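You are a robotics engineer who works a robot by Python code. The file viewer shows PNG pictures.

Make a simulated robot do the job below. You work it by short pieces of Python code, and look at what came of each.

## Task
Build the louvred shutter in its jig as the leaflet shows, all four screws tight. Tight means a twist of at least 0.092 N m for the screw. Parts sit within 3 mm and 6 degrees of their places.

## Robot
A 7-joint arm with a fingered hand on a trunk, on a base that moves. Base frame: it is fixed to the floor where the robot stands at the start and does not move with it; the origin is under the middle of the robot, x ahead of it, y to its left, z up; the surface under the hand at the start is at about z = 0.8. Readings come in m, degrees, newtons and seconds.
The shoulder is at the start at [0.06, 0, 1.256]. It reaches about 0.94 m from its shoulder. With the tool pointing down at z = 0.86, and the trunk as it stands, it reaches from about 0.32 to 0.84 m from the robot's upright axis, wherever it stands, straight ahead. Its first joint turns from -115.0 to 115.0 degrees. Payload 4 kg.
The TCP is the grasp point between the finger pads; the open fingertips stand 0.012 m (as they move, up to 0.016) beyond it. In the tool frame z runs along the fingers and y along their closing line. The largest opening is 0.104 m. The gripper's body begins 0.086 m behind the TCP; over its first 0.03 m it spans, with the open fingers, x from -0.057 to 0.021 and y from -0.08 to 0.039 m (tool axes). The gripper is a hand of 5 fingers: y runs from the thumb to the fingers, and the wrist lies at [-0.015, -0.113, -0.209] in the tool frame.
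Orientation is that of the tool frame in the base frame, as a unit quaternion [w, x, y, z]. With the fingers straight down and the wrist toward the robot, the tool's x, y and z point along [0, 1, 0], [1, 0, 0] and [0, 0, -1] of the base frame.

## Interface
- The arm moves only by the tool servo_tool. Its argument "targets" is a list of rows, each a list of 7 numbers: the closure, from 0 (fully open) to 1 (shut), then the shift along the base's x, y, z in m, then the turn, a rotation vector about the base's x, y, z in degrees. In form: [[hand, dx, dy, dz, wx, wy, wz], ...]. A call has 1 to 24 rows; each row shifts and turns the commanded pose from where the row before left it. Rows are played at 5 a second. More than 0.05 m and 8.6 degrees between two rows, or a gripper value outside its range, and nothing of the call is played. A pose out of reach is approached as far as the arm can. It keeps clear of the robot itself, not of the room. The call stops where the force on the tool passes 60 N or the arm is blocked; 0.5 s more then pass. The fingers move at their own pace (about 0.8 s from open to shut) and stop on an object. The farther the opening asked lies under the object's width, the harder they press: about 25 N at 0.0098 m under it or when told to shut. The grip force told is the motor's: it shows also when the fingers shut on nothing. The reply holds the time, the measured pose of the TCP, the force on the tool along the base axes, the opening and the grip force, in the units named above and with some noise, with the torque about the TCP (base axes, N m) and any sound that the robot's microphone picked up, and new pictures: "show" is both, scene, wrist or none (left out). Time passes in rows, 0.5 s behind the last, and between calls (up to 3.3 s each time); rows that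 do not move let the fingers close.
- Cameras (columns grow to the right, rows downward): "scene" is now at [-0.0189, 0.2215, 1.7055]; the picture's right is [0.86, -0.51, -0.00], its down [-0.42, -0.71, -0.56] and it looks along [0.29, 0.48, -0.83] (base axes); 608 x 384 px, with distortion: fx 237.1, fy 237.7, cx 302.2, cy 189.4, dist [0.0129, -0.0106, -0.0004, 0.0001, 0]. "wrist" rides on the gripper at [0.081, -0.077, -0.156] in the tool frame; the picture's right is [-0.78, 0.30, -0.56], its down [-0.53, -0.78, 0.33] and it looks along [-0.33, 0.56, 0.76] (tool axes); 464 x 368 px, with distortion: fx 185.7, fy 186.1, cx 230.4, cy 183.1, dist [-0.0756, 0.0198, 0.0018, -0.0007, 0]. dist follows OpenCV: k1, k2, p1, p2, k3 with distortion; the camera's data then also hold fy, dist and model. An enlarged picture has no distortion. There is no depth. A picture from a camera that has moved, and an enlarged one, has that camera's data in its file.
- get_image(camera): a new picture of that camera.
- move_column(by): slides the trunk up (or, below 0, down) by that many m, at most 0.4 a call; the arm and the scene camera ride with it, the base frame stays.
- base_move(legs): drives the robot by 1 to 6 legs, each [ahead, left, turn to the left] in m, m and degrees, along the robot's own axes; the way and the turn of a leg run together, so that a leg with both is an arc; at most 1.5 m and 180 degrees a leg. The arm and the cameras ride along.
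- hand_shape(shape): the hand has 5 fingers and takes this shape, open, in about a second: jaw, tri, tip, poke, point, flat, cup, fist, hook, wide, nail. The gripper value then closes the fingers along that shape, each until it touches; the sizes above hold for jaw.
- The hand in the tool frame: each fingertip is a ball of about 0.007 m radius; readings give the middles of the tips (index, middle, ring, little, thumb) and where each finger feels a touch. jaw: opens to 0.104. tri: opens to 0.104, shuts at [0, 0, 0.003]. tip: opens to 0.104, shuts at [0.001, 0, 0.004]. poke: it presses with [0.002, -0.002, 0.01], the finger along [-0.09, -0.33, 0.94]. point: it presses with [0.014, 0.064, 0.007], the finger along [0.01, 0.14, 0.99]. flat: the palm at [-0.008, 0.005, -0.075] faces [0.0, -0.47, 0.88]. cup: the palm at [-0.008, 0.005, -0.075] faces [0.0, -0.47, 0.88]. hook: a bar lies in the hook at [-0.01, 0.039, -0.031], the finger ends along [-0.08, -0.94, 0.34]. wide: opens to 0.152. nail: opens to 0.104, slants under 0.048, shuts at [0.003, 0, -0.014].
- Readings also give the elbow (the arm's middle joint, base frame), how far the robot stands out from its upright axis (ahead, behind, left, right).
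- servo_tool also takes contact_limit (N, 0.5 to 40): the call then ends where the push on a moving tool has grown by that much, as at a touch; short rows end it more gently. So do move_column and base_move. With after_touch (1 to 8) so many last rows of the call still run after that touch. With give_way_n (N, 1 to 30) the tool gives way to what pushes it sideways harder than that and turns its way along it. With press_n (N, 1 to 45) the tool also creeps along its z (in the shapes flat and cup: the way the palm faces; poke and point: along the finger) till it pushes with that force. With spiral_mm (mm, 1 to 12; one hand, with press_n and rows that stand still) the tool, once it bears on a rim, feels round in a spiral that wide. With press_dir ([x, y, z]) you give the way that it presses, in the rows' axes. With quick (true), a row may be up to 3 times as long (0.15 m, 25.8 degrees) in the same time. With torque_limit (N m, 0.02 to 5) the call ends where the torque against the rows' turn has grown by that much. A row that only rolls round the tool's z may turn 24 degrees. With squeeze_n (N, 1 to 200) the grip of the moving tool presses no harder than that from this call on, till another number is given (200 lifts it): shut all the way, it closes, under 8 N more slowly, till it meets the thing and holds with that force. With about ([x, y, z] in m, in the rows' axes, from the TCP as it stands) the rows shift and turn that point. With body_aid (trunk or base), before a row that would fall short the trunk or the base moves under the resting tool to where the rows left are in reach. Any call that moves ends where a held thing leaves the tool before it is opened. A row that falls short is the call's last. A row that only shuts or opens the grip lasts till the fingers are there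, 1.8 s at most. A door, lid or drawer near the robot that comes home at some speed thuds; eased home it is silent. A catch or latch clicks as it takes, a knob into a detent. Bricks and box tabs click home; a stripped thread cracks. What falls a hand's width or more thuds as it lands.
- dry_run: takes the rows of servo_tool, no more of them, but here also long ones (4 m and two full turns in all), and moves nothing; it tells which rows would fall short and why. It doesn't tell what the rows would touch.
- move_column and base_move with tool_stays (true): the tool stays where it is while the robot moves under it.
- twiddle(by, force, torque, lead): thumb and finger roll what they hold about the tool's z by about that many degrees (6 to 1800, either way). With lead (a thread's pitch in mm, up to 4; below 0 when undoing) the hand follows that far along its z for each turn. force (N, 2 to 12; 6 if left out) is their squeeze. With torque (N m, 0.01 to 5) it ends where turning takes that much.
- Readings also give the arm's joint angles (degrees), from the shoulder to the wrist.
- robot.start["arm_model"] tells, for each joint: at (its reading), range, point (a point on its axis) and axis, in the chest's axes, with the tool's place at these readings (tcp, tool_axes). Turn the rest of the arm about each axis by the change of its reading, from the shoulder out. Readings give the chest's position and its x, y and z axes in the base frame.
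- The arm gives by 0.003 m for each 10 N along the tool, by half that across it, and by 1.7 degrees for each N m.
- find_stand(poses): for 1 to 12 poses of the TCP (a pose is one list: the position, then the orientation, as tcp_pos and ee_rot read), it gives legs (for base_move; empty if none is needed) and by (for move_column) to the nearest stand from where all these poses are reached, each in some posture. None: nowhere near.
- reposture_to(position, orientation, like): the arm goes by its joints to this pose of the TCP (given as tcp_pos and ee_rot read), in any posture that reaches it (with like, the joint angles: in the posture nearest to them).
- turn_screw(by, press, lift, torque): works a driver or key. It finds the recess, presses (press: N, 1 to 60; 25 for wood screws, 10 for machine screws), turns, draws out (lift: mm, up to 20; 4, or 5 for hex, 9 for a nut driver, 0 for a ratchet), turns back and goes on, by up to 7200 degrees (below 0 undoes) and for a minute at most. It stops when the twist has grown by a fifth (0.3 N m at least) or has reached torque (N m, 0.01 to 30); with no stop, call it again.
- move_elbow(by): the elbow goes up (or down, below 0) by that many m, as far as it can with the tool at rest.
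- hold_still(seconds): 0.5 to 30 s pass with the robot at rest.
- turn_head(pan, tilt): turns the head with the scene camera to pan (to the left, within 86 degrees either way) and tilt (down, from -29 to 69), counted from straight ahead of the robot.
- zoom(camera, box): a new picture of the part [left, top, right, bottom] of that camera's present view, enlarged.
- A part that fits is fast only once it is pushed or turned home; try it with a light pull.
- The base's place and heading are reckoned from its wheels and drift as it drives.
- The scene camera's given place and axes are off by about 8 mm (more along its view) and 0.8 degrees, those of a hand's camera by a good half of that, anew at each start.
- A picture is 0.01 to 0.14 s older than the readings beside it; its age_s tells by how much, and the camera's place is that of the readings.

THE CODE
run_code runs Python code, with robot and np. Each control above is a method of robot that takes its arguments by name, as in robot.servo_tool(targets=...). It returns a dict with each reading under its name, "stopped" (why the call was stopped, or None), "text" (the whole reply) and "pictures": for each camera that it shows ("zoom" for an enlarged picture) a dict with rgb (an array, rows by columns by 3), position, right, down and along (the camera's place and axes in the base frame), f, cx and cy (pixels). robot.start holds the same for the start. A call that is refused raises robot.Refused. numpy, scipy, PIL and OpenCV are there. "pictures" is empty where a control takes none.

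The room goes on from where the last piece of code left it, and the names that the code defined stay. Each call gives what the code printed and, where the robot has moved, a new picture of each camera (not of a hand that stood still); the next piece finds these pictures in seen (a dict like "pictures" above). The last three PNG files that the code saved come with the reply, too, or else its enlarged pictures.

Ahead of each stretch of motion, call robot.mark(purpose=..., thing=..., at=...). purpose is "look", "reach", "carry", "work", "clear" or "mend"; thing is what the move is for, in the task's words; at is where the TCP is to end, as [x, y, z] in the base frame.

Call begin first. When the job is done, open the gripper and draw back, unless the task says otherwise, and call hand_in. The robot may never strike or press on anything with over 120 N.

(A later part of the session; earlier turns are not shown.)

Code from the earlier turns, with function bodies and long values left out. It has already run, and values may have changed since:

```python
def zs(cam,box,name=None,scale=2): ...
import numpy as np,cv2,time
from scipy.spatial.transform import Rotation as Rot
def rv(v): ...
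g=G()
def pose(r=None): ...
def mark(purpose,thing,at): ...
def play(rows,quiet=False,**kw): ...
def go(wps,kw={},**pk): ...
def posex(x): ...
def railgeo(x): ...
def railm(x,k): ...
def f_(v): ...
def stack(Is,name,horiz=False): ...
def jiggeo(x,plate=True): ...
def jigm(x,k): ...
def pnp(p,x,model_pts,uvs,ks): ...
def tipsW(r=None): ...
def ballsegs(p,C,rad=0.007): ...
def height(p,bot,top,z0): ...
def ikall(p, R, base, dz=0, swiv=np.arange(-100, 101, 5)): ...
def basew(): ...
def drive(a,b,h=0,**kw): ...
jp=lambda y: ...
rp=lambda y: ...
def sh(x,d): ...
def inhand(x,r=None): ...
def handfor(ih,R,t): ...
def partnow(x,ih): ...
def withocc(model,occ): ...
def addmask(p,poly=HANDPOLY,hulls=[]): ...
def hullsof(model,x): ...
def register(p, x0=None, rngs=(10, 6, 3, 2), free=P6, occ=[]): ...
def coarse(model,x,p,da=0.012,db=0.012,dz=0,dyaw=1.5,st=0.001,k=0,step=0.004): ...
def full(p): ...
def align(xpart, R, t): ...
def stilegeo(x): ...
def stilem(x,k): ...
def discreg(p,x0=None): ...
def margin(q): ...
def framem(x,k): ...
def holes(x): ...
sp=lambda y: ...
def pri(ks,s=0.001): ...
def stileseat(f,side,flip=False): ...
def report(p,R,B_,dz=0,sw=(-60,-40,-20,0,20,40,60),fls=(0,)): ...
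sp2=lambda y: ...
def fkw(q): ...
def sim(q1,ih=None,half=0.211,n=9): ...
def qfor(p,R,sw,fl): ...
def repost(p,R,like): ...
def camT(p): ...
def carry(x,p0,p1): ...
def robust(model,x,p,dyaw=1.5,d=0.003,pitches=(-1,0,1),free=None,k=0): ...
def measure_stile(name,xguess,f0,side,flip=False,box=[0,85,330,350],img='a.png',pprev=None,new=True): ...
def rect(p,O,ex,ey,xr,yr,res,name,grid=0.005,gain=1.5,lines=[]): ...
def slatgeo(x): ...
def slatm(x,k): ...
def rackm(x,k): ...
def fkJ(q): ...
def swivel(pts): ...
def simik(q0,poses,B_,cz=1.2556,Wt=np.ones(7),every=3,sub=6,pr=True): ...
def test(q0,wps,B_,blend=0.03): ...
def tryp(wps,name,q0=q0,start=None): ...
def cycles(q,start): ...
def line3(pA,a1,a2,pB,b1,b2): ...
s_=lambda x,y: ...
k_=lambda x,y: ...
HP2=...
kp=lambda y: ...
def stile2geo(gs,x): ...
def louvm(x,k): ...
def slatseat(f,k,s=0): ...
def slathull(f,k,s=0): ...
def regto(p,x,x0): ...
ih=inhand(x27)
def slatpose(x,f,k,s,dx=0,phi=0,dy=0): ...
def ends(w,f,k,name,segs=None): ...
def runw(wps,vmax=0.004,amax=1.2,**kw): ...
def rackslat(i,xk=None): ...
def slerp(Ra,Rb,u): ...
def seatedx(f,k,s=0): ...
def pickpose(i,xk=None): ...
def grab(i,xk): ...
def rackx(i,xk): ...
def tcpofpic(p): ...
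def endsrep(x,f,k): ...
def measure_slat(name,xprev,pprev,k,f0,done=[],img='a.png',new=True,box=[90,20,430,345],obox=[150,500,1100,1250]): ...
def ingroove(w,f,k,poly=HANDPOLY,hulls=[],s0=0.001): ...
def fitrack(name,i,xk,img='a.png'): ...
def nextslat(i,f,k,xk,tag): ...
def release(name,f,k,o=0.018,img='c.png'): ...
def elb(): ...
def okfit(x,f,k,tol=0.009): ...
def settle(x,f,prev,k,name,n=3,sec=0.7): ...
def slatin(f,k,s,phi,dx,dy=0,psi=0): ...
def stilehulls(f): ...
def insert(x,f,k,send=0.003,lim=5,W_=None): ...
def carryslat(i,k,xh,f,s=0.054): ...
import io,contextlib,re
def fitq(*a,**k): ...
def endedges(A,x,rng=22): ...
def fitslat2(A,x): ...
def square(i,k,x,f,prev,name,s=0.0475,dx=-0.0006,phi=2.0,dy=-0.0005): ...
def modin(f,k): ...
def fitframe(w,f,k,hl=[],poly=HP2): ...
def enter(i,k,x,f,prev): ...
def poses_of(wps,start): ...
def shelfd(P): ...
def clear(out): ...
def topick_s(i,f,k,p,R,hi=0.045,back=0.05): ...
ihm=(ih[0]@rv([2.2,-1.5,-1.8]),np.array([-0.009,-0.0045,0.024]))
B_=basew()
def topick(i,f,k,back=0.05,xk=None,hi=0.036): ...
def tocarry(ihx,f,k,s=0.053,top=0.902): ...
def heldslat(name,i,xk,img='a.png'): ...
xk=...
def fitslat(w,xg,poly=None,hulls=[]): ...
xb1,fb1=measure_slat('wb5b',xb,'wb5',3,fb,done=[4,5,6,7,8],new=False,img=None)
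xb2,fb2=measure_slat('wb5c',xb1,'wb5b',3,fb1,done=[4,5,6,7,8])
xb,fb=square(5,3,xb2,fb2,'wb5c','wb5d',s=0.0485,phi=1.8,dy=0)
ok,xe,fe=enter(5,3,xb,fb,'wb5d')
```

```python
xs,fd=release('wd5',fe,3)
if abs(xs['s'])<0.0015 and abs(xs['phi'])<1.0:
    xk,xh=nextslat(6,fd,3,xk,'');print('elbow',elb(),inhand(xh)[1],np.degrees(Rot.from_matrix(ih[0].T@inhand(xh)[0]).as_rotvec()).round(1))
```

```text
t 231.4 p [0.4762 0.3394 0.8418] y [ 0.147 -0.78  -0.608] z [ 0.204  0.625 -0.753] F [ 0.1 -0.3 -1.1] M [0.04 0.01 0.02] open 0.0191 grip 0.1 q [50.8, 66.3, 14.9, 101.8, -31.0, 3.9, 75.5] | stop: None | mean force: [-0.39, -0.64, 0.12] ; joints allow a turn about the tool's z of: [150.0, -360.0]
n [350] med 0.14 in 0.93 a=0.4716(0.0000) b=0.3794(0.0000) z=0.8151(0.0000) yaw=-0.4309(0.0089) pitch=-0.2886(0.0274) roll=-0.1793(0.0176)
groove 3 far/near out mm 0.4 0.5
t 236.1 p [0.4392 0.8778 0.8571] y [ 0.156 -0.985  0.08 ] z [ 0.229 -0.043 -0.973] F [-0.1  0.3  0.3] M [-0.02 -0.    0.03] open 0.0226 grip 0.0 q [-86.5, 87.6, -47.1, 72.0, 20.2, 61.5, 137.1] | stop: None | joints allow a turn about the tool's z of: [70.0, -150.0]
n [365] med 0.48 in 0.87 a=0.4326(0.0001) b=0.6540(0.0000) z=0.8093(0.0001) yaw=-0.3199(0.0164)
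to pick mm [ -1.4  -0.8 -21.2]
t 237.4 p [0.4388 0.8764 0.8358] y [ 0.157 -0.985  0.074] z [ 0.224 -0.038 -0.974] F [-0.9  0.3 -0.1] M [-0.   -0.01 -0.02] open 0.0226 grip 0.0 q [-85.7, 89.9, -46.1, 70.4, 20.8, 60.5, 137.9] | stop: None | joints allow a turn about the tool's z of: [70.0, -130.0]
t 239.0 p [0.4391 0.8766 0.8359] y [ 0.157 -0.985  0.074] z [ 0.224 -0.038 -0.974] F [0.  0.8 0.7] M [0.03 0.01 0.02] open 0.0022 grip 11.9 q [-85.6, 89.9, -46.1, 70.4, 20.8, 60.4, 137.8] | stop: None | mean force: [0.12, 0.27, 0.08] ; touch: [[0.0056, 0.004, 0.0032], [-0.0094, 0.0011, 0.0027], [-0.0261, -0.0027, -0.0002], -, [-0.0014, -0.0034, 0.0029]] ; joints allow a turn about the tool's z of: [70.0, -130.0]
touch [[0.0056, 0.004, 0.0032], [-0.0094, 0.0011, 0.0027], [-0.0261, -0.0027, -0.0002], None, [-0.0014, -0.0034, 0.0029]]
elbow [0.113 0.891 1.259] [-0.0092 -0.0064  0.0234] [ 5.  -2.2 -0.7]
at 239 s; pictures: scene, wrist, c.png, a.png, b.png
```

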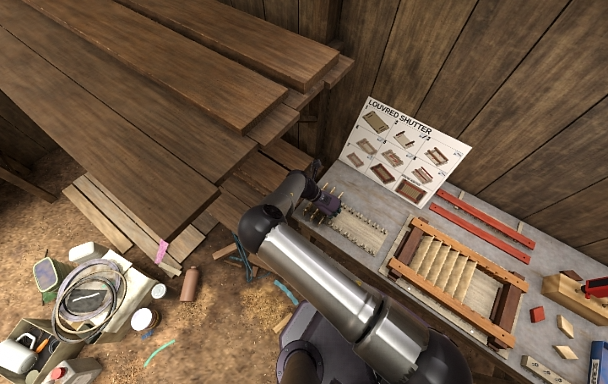

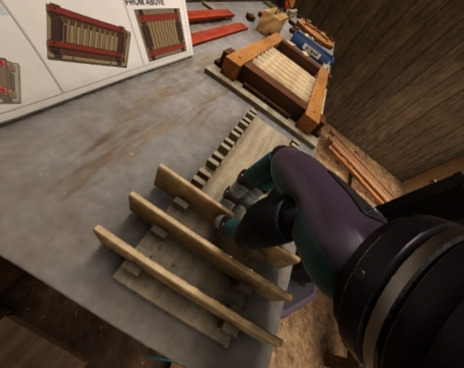

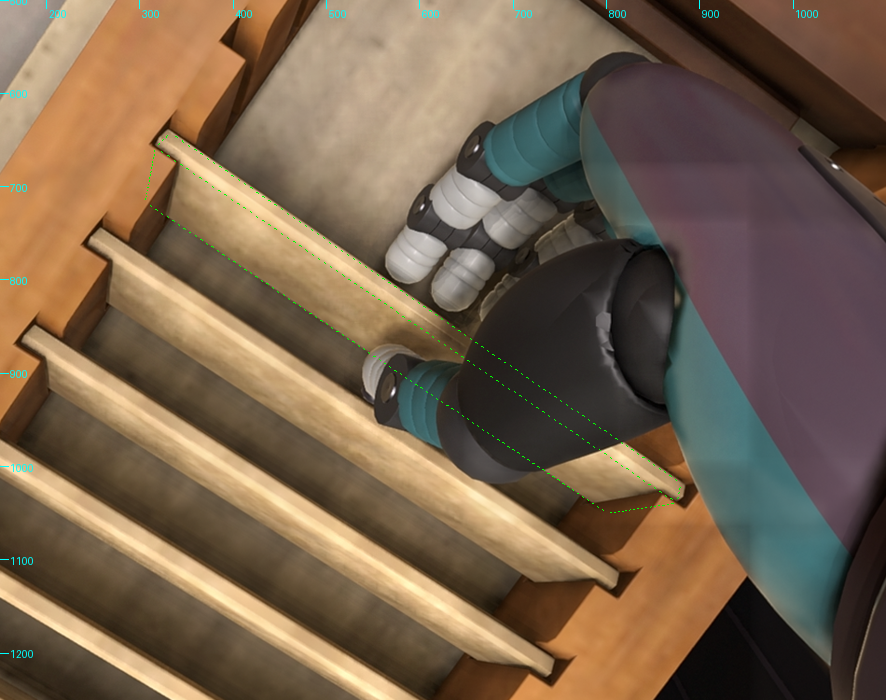

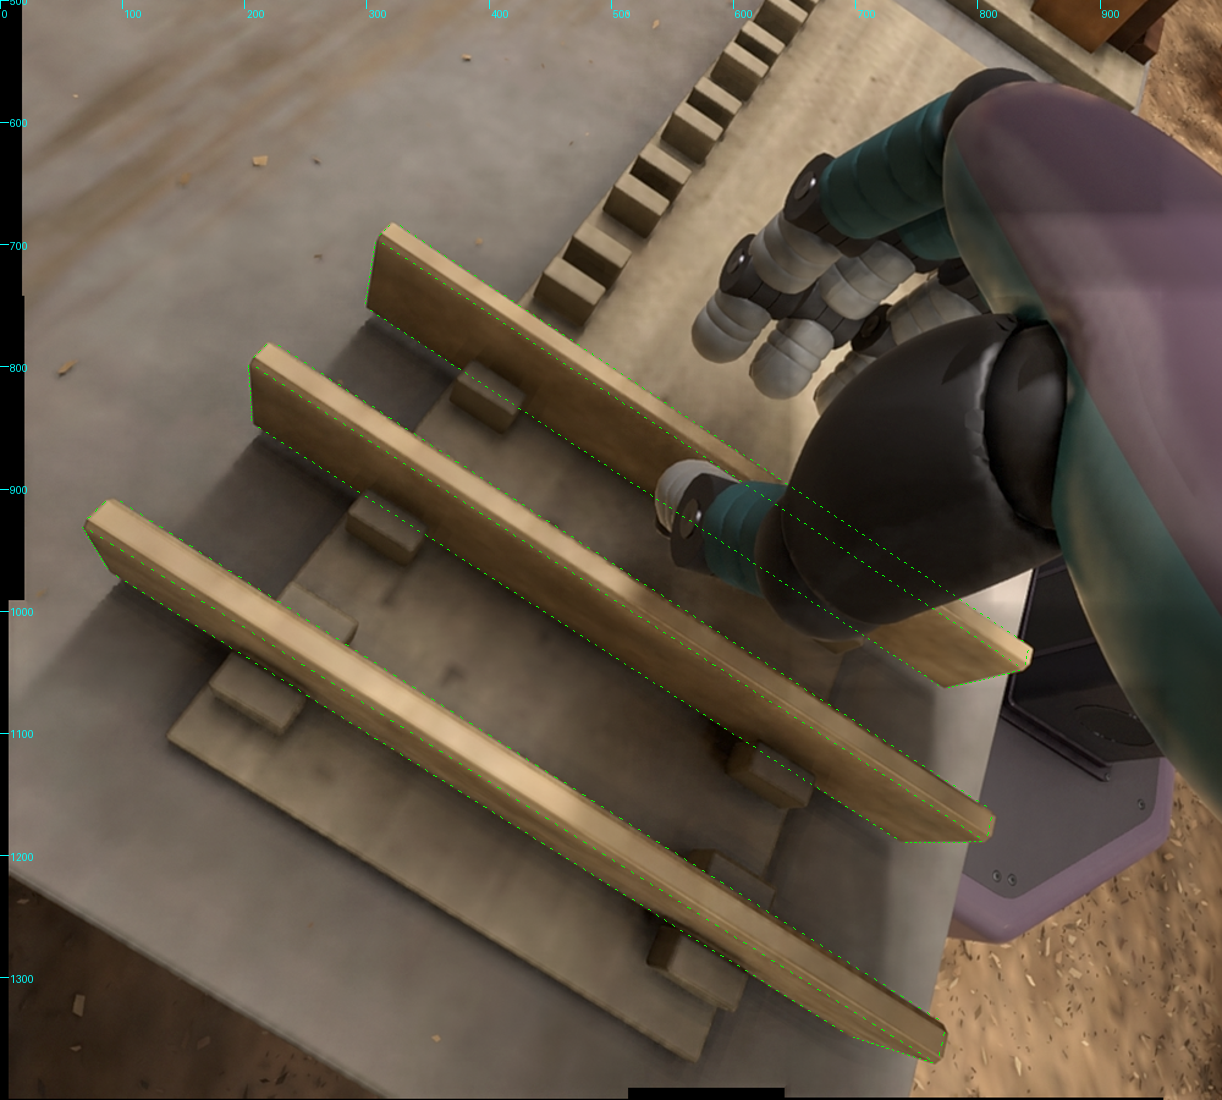

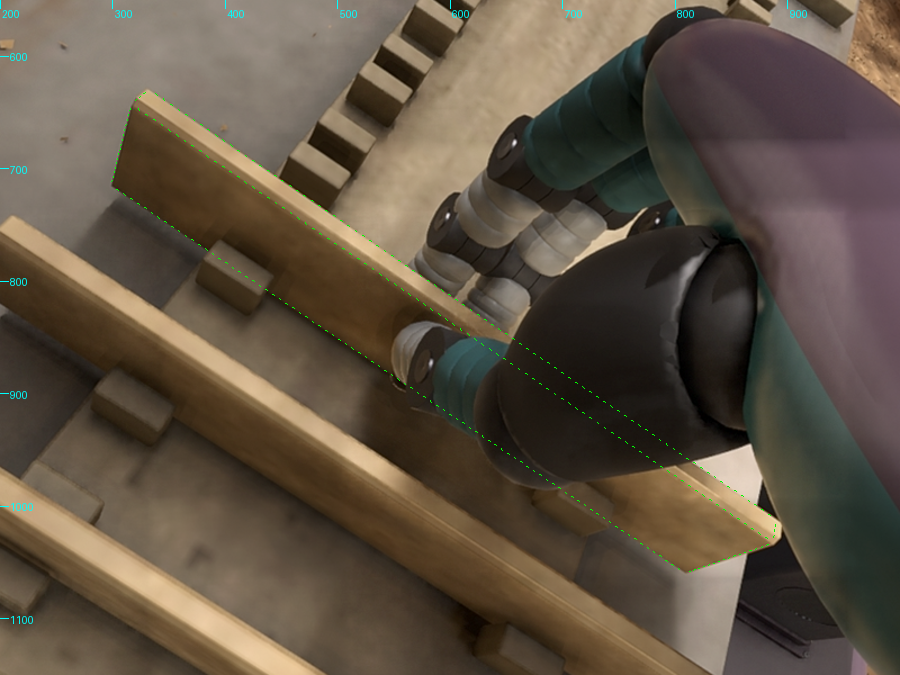

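```python
def carryslat(i,k,xh,f,s=0.054):
    ihx=inhand(xh);ihx=(slerp(ihx[0],ih[0]@rv([1.0,-2.2,-1.2]),0.4),ihx[1])
    wps=tocarry(ihx,f,k,s=s)
    mark('carry','slat',wps[-1][0])
    r=go(wps,blend=0.014)
    return measure_slat('wa%d'%i,xh,'wg%d'%i,k,f,done=list(range(k+1,9)))
xa,fa=carryslat(6,2,xh,fd)
if g.goodfit and okfit(xa,fa,2): xb,fb=square(6,2,xa,fa,'wa6','wb6')
```

```text
t 243.8 p [0.4732 0.2726 0.8789] y [ 0.157 -0.839 -0.521] z [ 0.231  0.545 -0.806] F [ 0.5  0.4 -0.3] M [ 0.   -0.04  0.02] open 0.0024 grip 12.4 q [55.4, 61.0, 14.7, 101.1, -33.0, 5.7, 73.1] | stop: None | touch: [[0.0071, 0.0039, 0.0034], [-0.0098, 0.0009, 0.0025], [-0.0277, -0.0027, -0.001], -, [-0.0006, -0.0029, 0.003]] ; joints allow a turn about the tool's z of: [150.0, -50.0]
slat fit: long 169 0.24 ends [14, 14] 0.24 
n [286] med 0.1 in 0.95 a=0.4713(0.0000) b=0.3796(0.0001) z=0.8144(0.0001) yaw=-0.3148(0.0175) pitch=-0.2206(0.0614) roll=-0.0992(0.0463) sep=0.1961(0.0001) sdb=-0.0005(0.0001)
far  end (length, across, out) mm [ 0.6 -3.4 53. ]
near end (length, across, out) mm [ 0.6 -1.2 53.3]
rot [-1.19  0.08 -0.74]
in hand [-7.4 -5.5 25.8] [ 2.3 -2.  -1.2]
t 244.6 p [0.4743 0.2779 0.8756] y [ 0.179 -0.822 -0.541] z [ 0.202  0.569 -0.797] F [ 0.1  0.2 -0.7] M [0.01 0.03 0.03] open 0.0024 grip 12.1 q [56.9, 62.1, 17.0, 99.9, -33.8, 8.3, 71.2] | stop: None | touch: [[0.0074, 0.0044, 0.0026], [-0.0105, 0.0016, 0.0034], [-0.0266, -0.0021, -0.0009], -, [-0.0009, -0.0035, 0.0031]] ; joints allow a turn about the tool's z of: [150.0, -70.0]
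short by mm [1.4 0.6 0.3]
slat fit: long 171 0.26 ends [14, 14] 0.25 
n [296] med 0.09 in 0.97 a=0.4714(0.0000) b=0.3794(0.0001) z=0.8153(0.0001) yaw=-0.3773(0.0161) pitch=-0.1206(0.0601) roll=-0.0920(0.0435) sep=0.1961(0.0001) sdb=-0.0005(0.0001)
far  end (length, across, out) mm [-0.   0.1 44.7]
near end (length, across, out) mm [ 0.1 -0.5 50.6]
rot [-0.07  1.94  0.19]
in hand [-7.9 -5.5 24.6] [ 2.2 -1.9 -1.4]
at 245 s; pictures: scene, wrist, a.png, b.png
```

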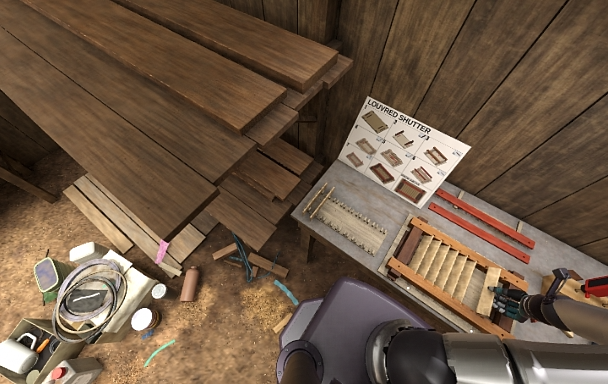

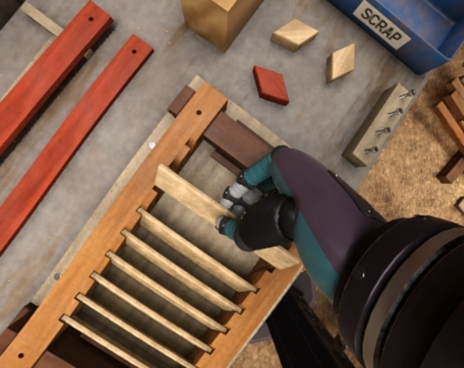

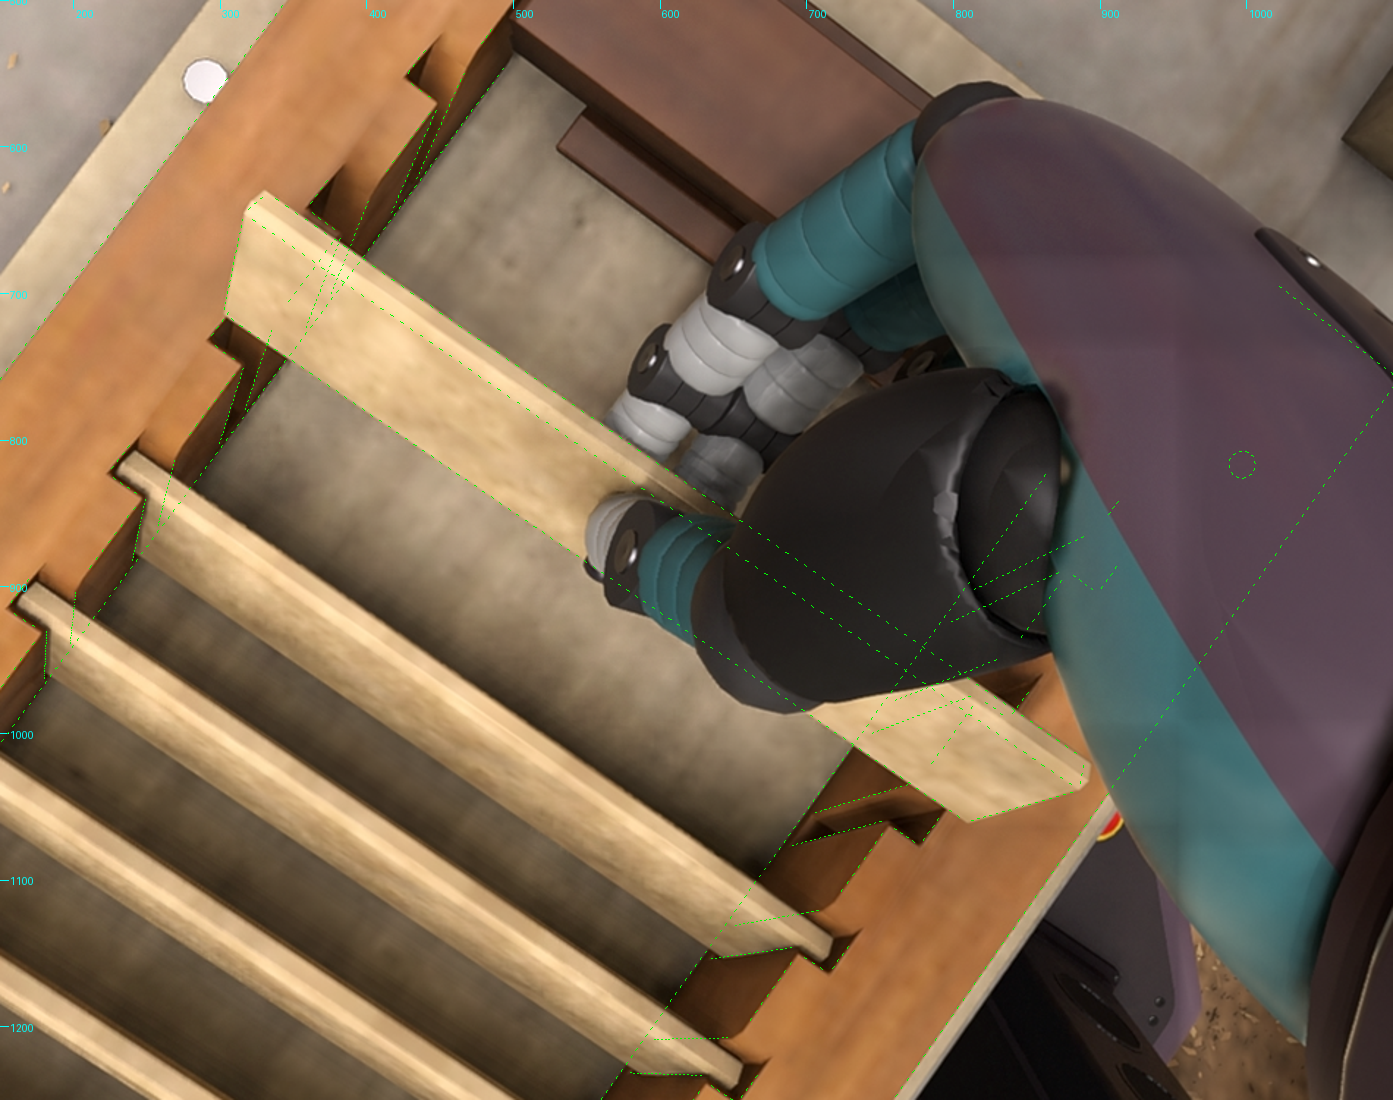

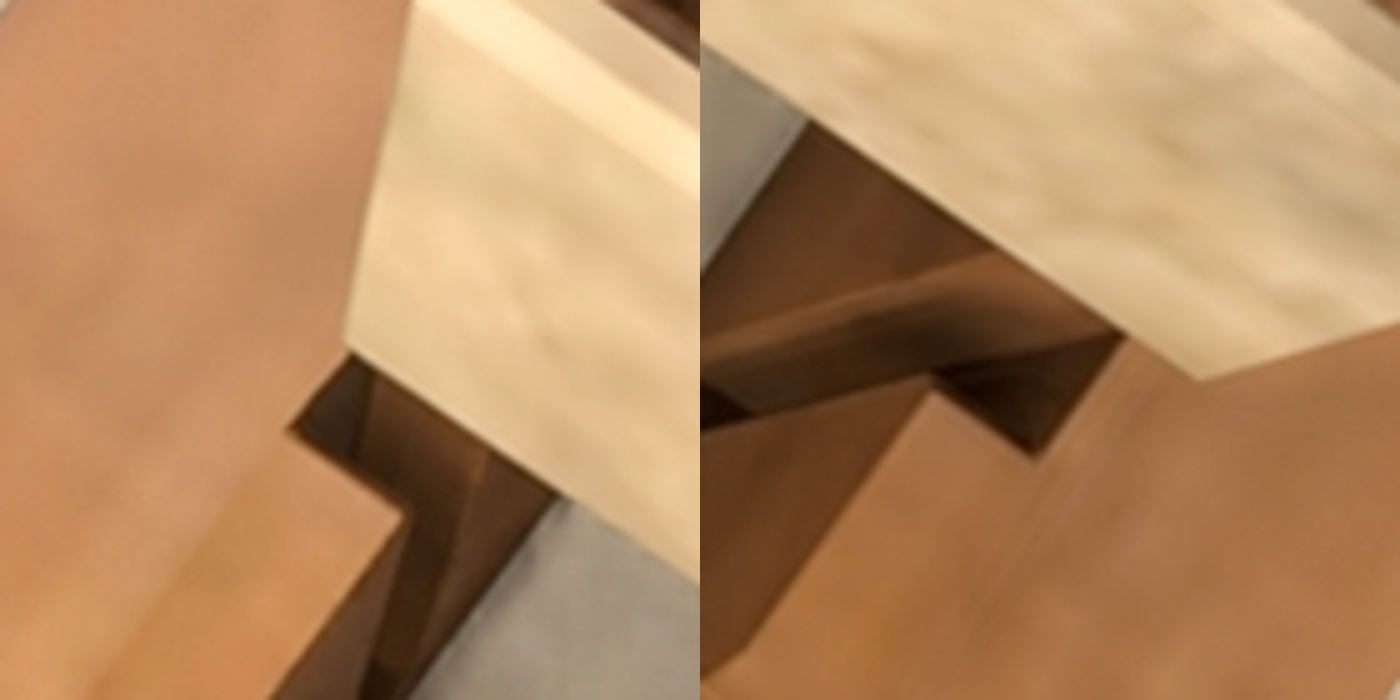

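```python
ok,xe,fe=enter(6,2,xb,fb,'wb6')
if ok:
    r=insert(xe,fe,2,W_=[(0.028,0.0004,0,0),(0.005,0.0004,0,0)],lim=5)
    if not r['stopped']: xs,fd=release('wd6',fe,2)
q=np.array(g.last['joint angles']);st=pose()
for i in (7,8):
    k=8-i
    wps=topick_s(i,fd,k+1,*st,hi=0.033);o1=simik(q,poses_of(wps,st),B_,pr=False);q=o1[-1][0];st=wps[-1][:2]
    p,R=st;Rs,ts=slatseat(fd,k,0.054);pT,RT=handfor(ihm,Rs,ts);p2=np.array([p[0]+0.012,0.64,0.902])
    wps=[(p+[0,0,0.03],R),(p2,slerp(R,RT,0.4)),(pT+Rs[:,2]*0.012+[0,0.02,0.012],RT),(pT,RT),(pT-Rs[:,2]*0.05,RT)]
    o2=simik(q,poses_of(wps,st),B_,pr=False)
    print(i,'pick',q.round(0),'elbow',o1[-1][3][3].round(2),'clear',clear(o1),clear(o2),'| ins',o2[-1][0].round(0),'err',round(max(o[2] for o in o1+o2),1))
    q=o2[-1][0];st=wps[-1][:2]
```

```text
t 246.1 p [0.4738 0.289  0.8644] y [ 0.172 -0.825 -0.539] z [ 0.22   0.565 -0.795] F [-0.  -0.1 -0.1] M [ 0.01  0.04 -0.03] open 0.0021 grip 12.0 q [54.3, 63.0, 14.5, 101.0, -32.9, 4.5, 72.9] | stop: None | touch: [[0.0064, 0.0045, 0.0042], [-0.0097, 0.0011, 0.0024], [-0.0273, -0.0033, 0.0001], -, [-0.0008, -0.0031, 0.0026]] ; joints allow a turn about the tool's z of: [150.0, -360.0]
short by mm (slat axes) [-0.3  1.1 -1.2] F [-0.  -0.1 -0. ]
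slat fit: long 172 0.16 ends [14, 14] 0.23 
n [294] med 0.12 in 0.97 a=0.4709(0.0000) b=0.3781(0.0001) z=0.8155(0.0001) yaw=-0.3554(0.0139) pitch=-0.3183(0.0611) roll=-0.2056(0.0397)
far  end (length, across, out) mm [ 0.  -0.4 30.7]
near end (length, across, out) mm [ 0.  -0.5 33.6]
rot [-3.2   0.93  0.07]
entered True
t 248.2 p [0.475  0.3045 0.8426] y [ 0.165 -0.798 -0.58 ] z [ 0.243  0.603 -0.76 ] F [-0.5  0.3  0.1] M [ 0.    0.   -0.01] open 0.0021 grip 12.0 q [55.6, 67.1, 16.0, 100.2, -32.1, 3.0, 72.3] | stop: None | touch: [[0.0072, 0.0037, 0.0041], [-0.0106, -0.0002, 0.004], [-0.0279, -0.0034, -0.0008], -, [-0.0017, -0.0046, 0.0031]] ; joints allow a turn about the tool's z of: [150.0, -360.0]
short by mm (slat axes) [ 1.  -1.1  0.4] F [-0.5  0.3 -0.1]
t 249.3 p [0.4748 0.3045 0.8424] y [ 0.165 -0.798 -0.58 ] z [ 0.243  0.603 -0.76 ] F [-0.   0.1  0.2] M [-0.    0.01 -0.01] open 0.0178 grip 0.1 q [55.6, 67.1, 15.9, 100.2, -32.1, 2.9, 72.3] | stop: None | mean force: [0.08, -0.02, -0.05] ; joints allow a turn about the tool's z of: [150.0, -360.0]
n [286] med 0.15 in 0.87 a=0.4721(0.0000) b=0.3797(0.0000) z=0.8151(0.0000) yaw=-0.3993(0.0111) pitch=-0.3195(0.0316) roll=-0.2022(0.0246)
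groove 2 far/near out mm 1.1 1.0
7 pick [-85.  94. -50.  59.  24.  69. 138.] elbow [0.11 0.89 1.23] clear [0.154 0.091] [0.154 0.093] | ins [ 56.  67.  15.  97. -33.   3.  71.] err 0.4
8 pick [-82.  97. -52.  48.  25.  76. 141.] elbow [0.13 0.89 1.21] clear [0.154 0.079] [0.154 0.08 ] | ins [ 61.  69.  18.  92. -31.   8.  65.] err 0.4
at 249 s; pictures: scene, wrist, a.png, c.png
```

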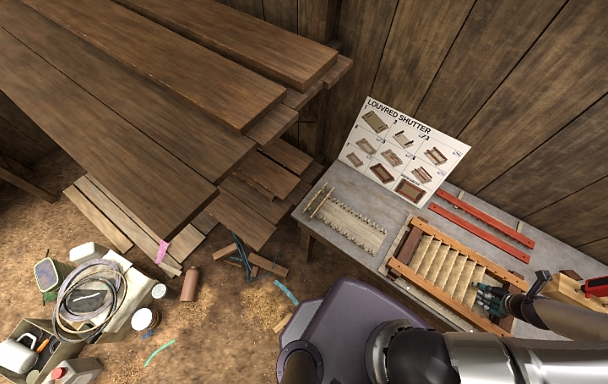

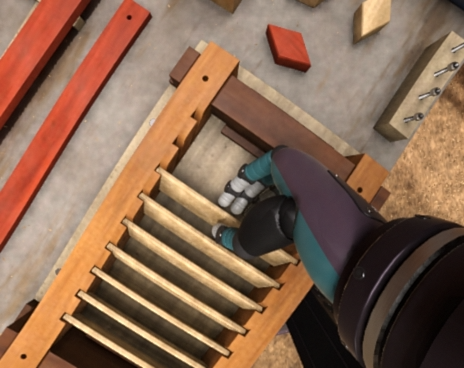

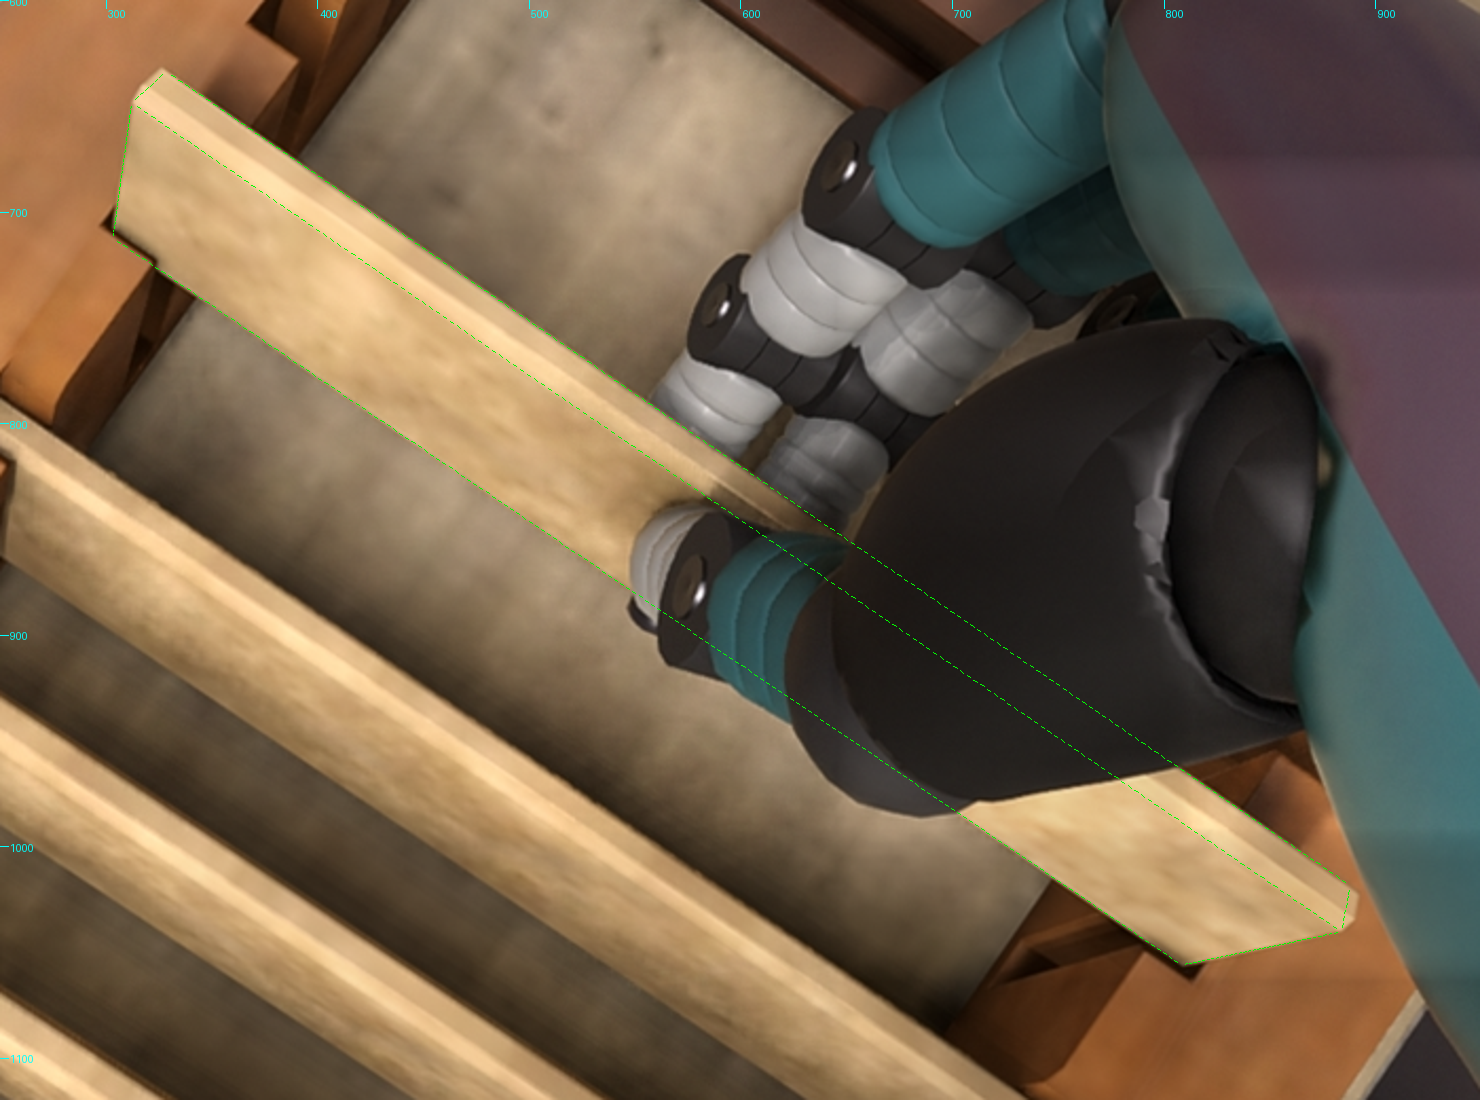

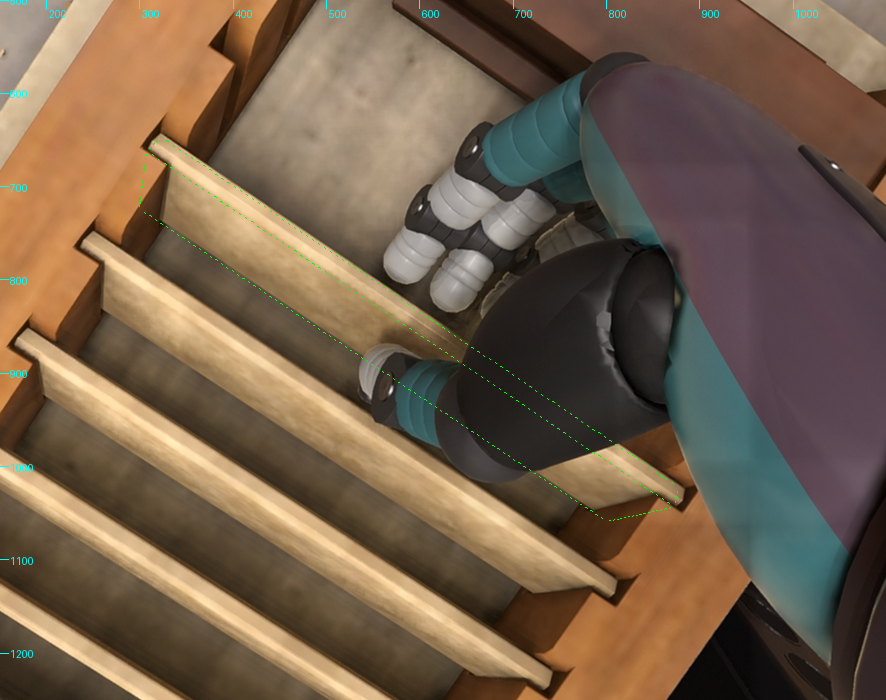

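```python
topick.__defaults__=(0.05,None,0.033)
xk,xh=nextslat(7,fd,2,xk,'');print('elbow',elb(),inhand(xh)[1],np.degrees(Rot.from_matrix(ih[0].T@inhand(xh)[0]).as_rotvec()).round(1))
zs('scene',[190,120,400,260],'c.png')
```

```text
t 254.2 p [0.436  0.9148 0.8572] y [ 0.159 -0.984  0.076] z [ 0.221 -0.039 -0.974] F [-0.2  0.4 -0.6] M [-0.01  0.    0.  ] open 0.0219 grip 0.1 q [-86.7, 90.5, -50.2, 64.0, 23.4, 68.0, 137.2] | stop: None | joints allow a turn about the tool's z of: [60.0, -220.0]
n [214] med 0.4 in 0.86 a=0.4336(0.0001) b=0.6543(0.0000) z=0.8085(0.0001) yaw=-0.2775(0.0271)
to pick mm [  2.9  -0.1 -22.1]
t 255.7 p [0.4397 0.9149 0.8346] y [ 0.15  -0.986  0.078] z [ 0.223 -0.043 -0.974] F [ 0.6 -1.3  0. ] M [-0.04 -0.   -0.01] open 0.0219 grip 0.0 q [-85.0, 93.4, -49.5, 60.4, 23.8, 68.2, 138.9] | stop: None | joints allow a turn about the tool's z of: [60.0, -180.0]
t 257.3 p [0.44   0.9148 0.8345] y [ 0.15  -0.986  0.078] z [ 0.223 -0.043 -0.974] F [-0.9 -1.3  0. ] M [-0.01 -0.04  0.02] open 0.0032 grip 11.6 q [-85.0, 93.5, -49.5, 60.4, 23.8, 68.2, 138.9] | stop: None | mean force: [0.19, 0.13, 0.17] ; touch: [[0.0066, 0.0035, 0.0034], [-0.0095, -0.0001, 0.0023], [-0.026, -0.0032, 0.0001], -, [-0.0009, -0.0043, 0.0018]] ; joints allow a turn about the tool's z of: [60.0, -180.0]
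touch [[0.0066, 0.0035, 0.0034], [-0.0095, -0.0001, 0.0023], [-0.026, -0.0032, 0.0001], None, [-0.0009, -0.0043, 0.0018]]
elbow [0.12  0.889 1.237] [-0.0096 -0.003   0.0225] [ 0.4 -2.3 -1. ]
at 257 s; pictures: scene, wrist, a.png, b.png, c.png
```

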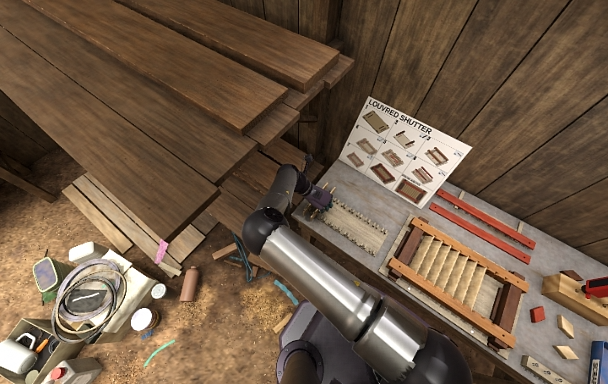

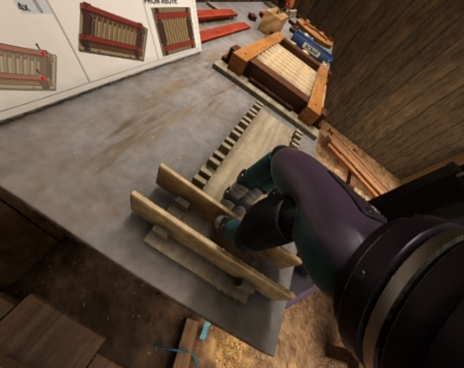

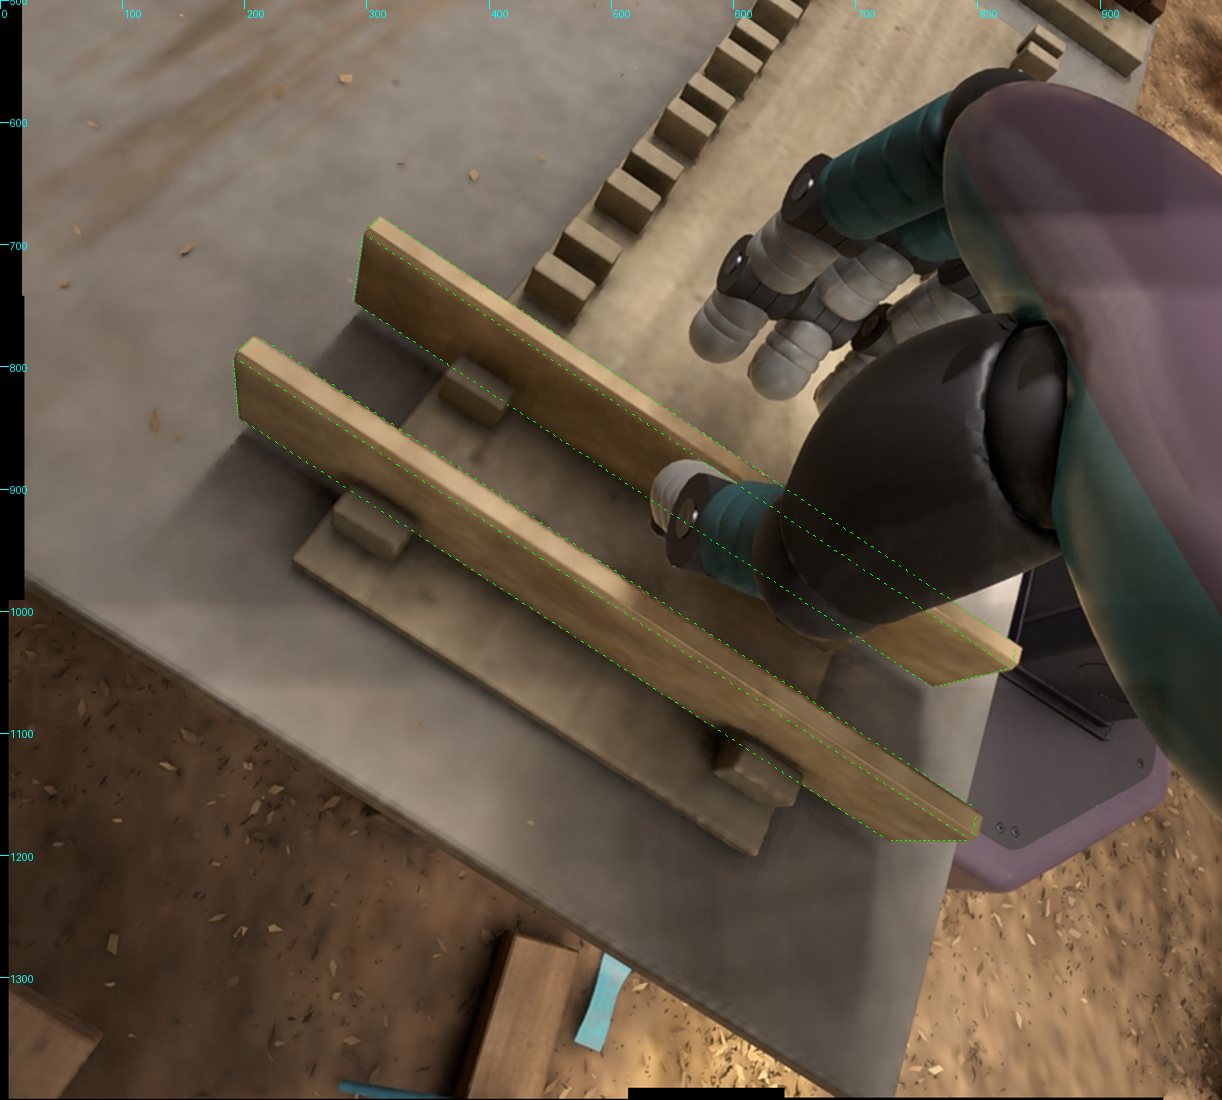

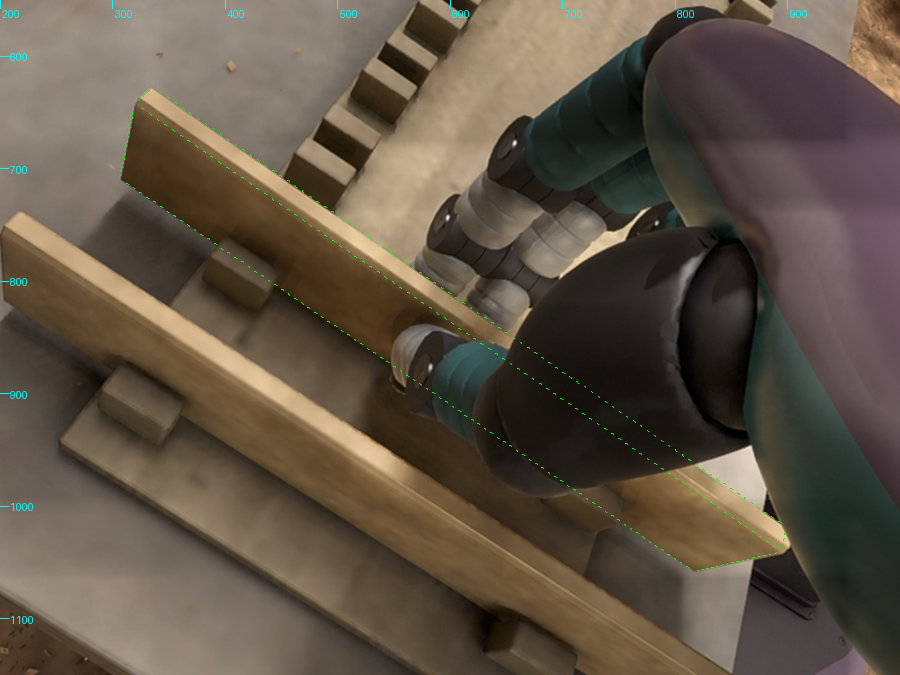

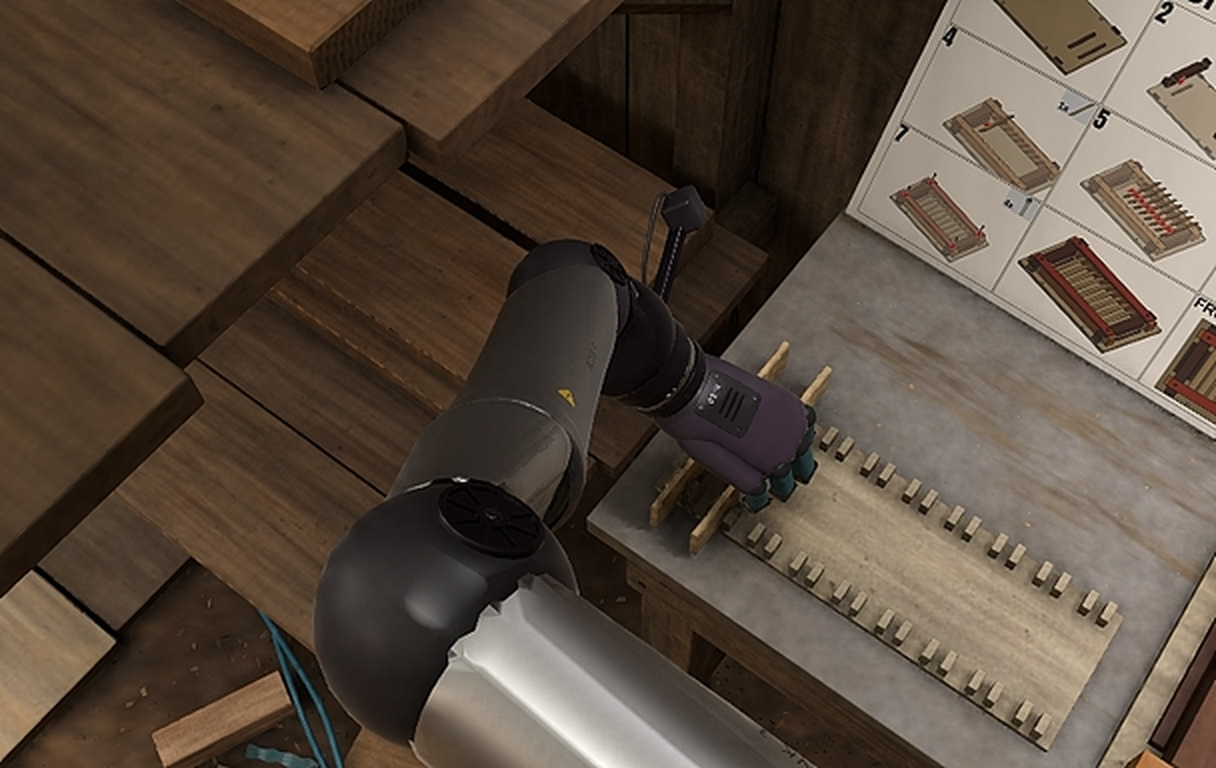

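```python
xa,fa=carryslat(7,1,xh,fd)
if g.goodfit and okfit(xa,fa,1): xb,fb=square(7,1,xa,fa,'wa7','wb7')
zs('scene',[440,240,580,350],'c.png')
```

```text
t 262.2 p [0.4753 0.2453 0.8783] y [ 0.166 -0.812 -0.559] z [ 0.228  0.583 -0.78 ] F [-0.2 -0.5 -0.9] M [-0.04 -0.04 -0.01] open 0.0003 grip 12.0 q [63.6, 64.6, 21.8, 95.0, -31.7, 13.3, 64.8] | stop: None | touch: [[0.0059, 0.0039, 0.0036], [-0.01, -0.0002, 0.0046], [-0.0276, -0.0035, 0.0003], -, [-0.0015, -0.0046, 0.0031]] ; joints allow a turn about the tool's z of: [140.0, -70.0]
slat fit: long 171 0.21 ends [14, 14] 0.24 
n [269] med 0.12 in 0.94 a=0.4715(0.0000) b=0.3795(0.0001) z=0.8158(0.0001) yaw=-0.3043(0.0180) pitch=-0.3118(0.0668) roll=-0.1202(0.0464) sep=0.1961(0.0001) sdb=-0.0005(0.0001)
far  end (length, across, out) mm [ 1.   1.8 49.5]
near end (length, across, out) mm [ 1.1  2.6 53.9]
rot [-0.25  1.42 -0.24]
in hand [-8.1 -6.3 22.3] [ 0.6 -1.  -1.1]
t 263.0 p [0.4744 0.2468 0.8737] y [ 0.174 -0.809 -0.561] z [ 0.217  0.588 -0.779] F [ 0.2  0.1 -0.1] M [-0.01 -0.    0.  ] open 0.0003 grip 11.6 q [63.7, 65.2, 21.8, 94.7, -32.0, 13.1, 64.2] | stop: None | touch: [[0.0062, 0.0032, 0.0044], [-0.0104, -0.0007, 0.0035], [-0.0266, -0.0025, 0.0005], -, [-0.0018, -0.0037, 0.0029]] ; joints allow a turn about the tool's z of: [140.0, -70.0]
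short by mm [0.4 0.8 0.5]
slat fit: long 172 0.21 ends [14, 14] 0.26 
n [263] med 0.11 in 0.95 a=0.4702(0.0000) b=0.3775(0.0001) z=0.8143(0.0001) yaw=-0.3765(0.0185) pitch=-0.2908(0.0632) roll=-0.1747(0.0444) sep=0.1961(0.0001) sdb=-0.0005(0.0001)
far  end (length, across, out) mm [-0.5 -0.4 45.4]
near end (length, across, out) mm [-0.4 -0.9 50.8]
rot [-0.22  1.74  0.17]
in hand [-10.1  -3.1  21.2] [ 0.4 -1.3 -1.2]
at 263 s; pictures: scene, wrist, a.png, b.png, c.png
```

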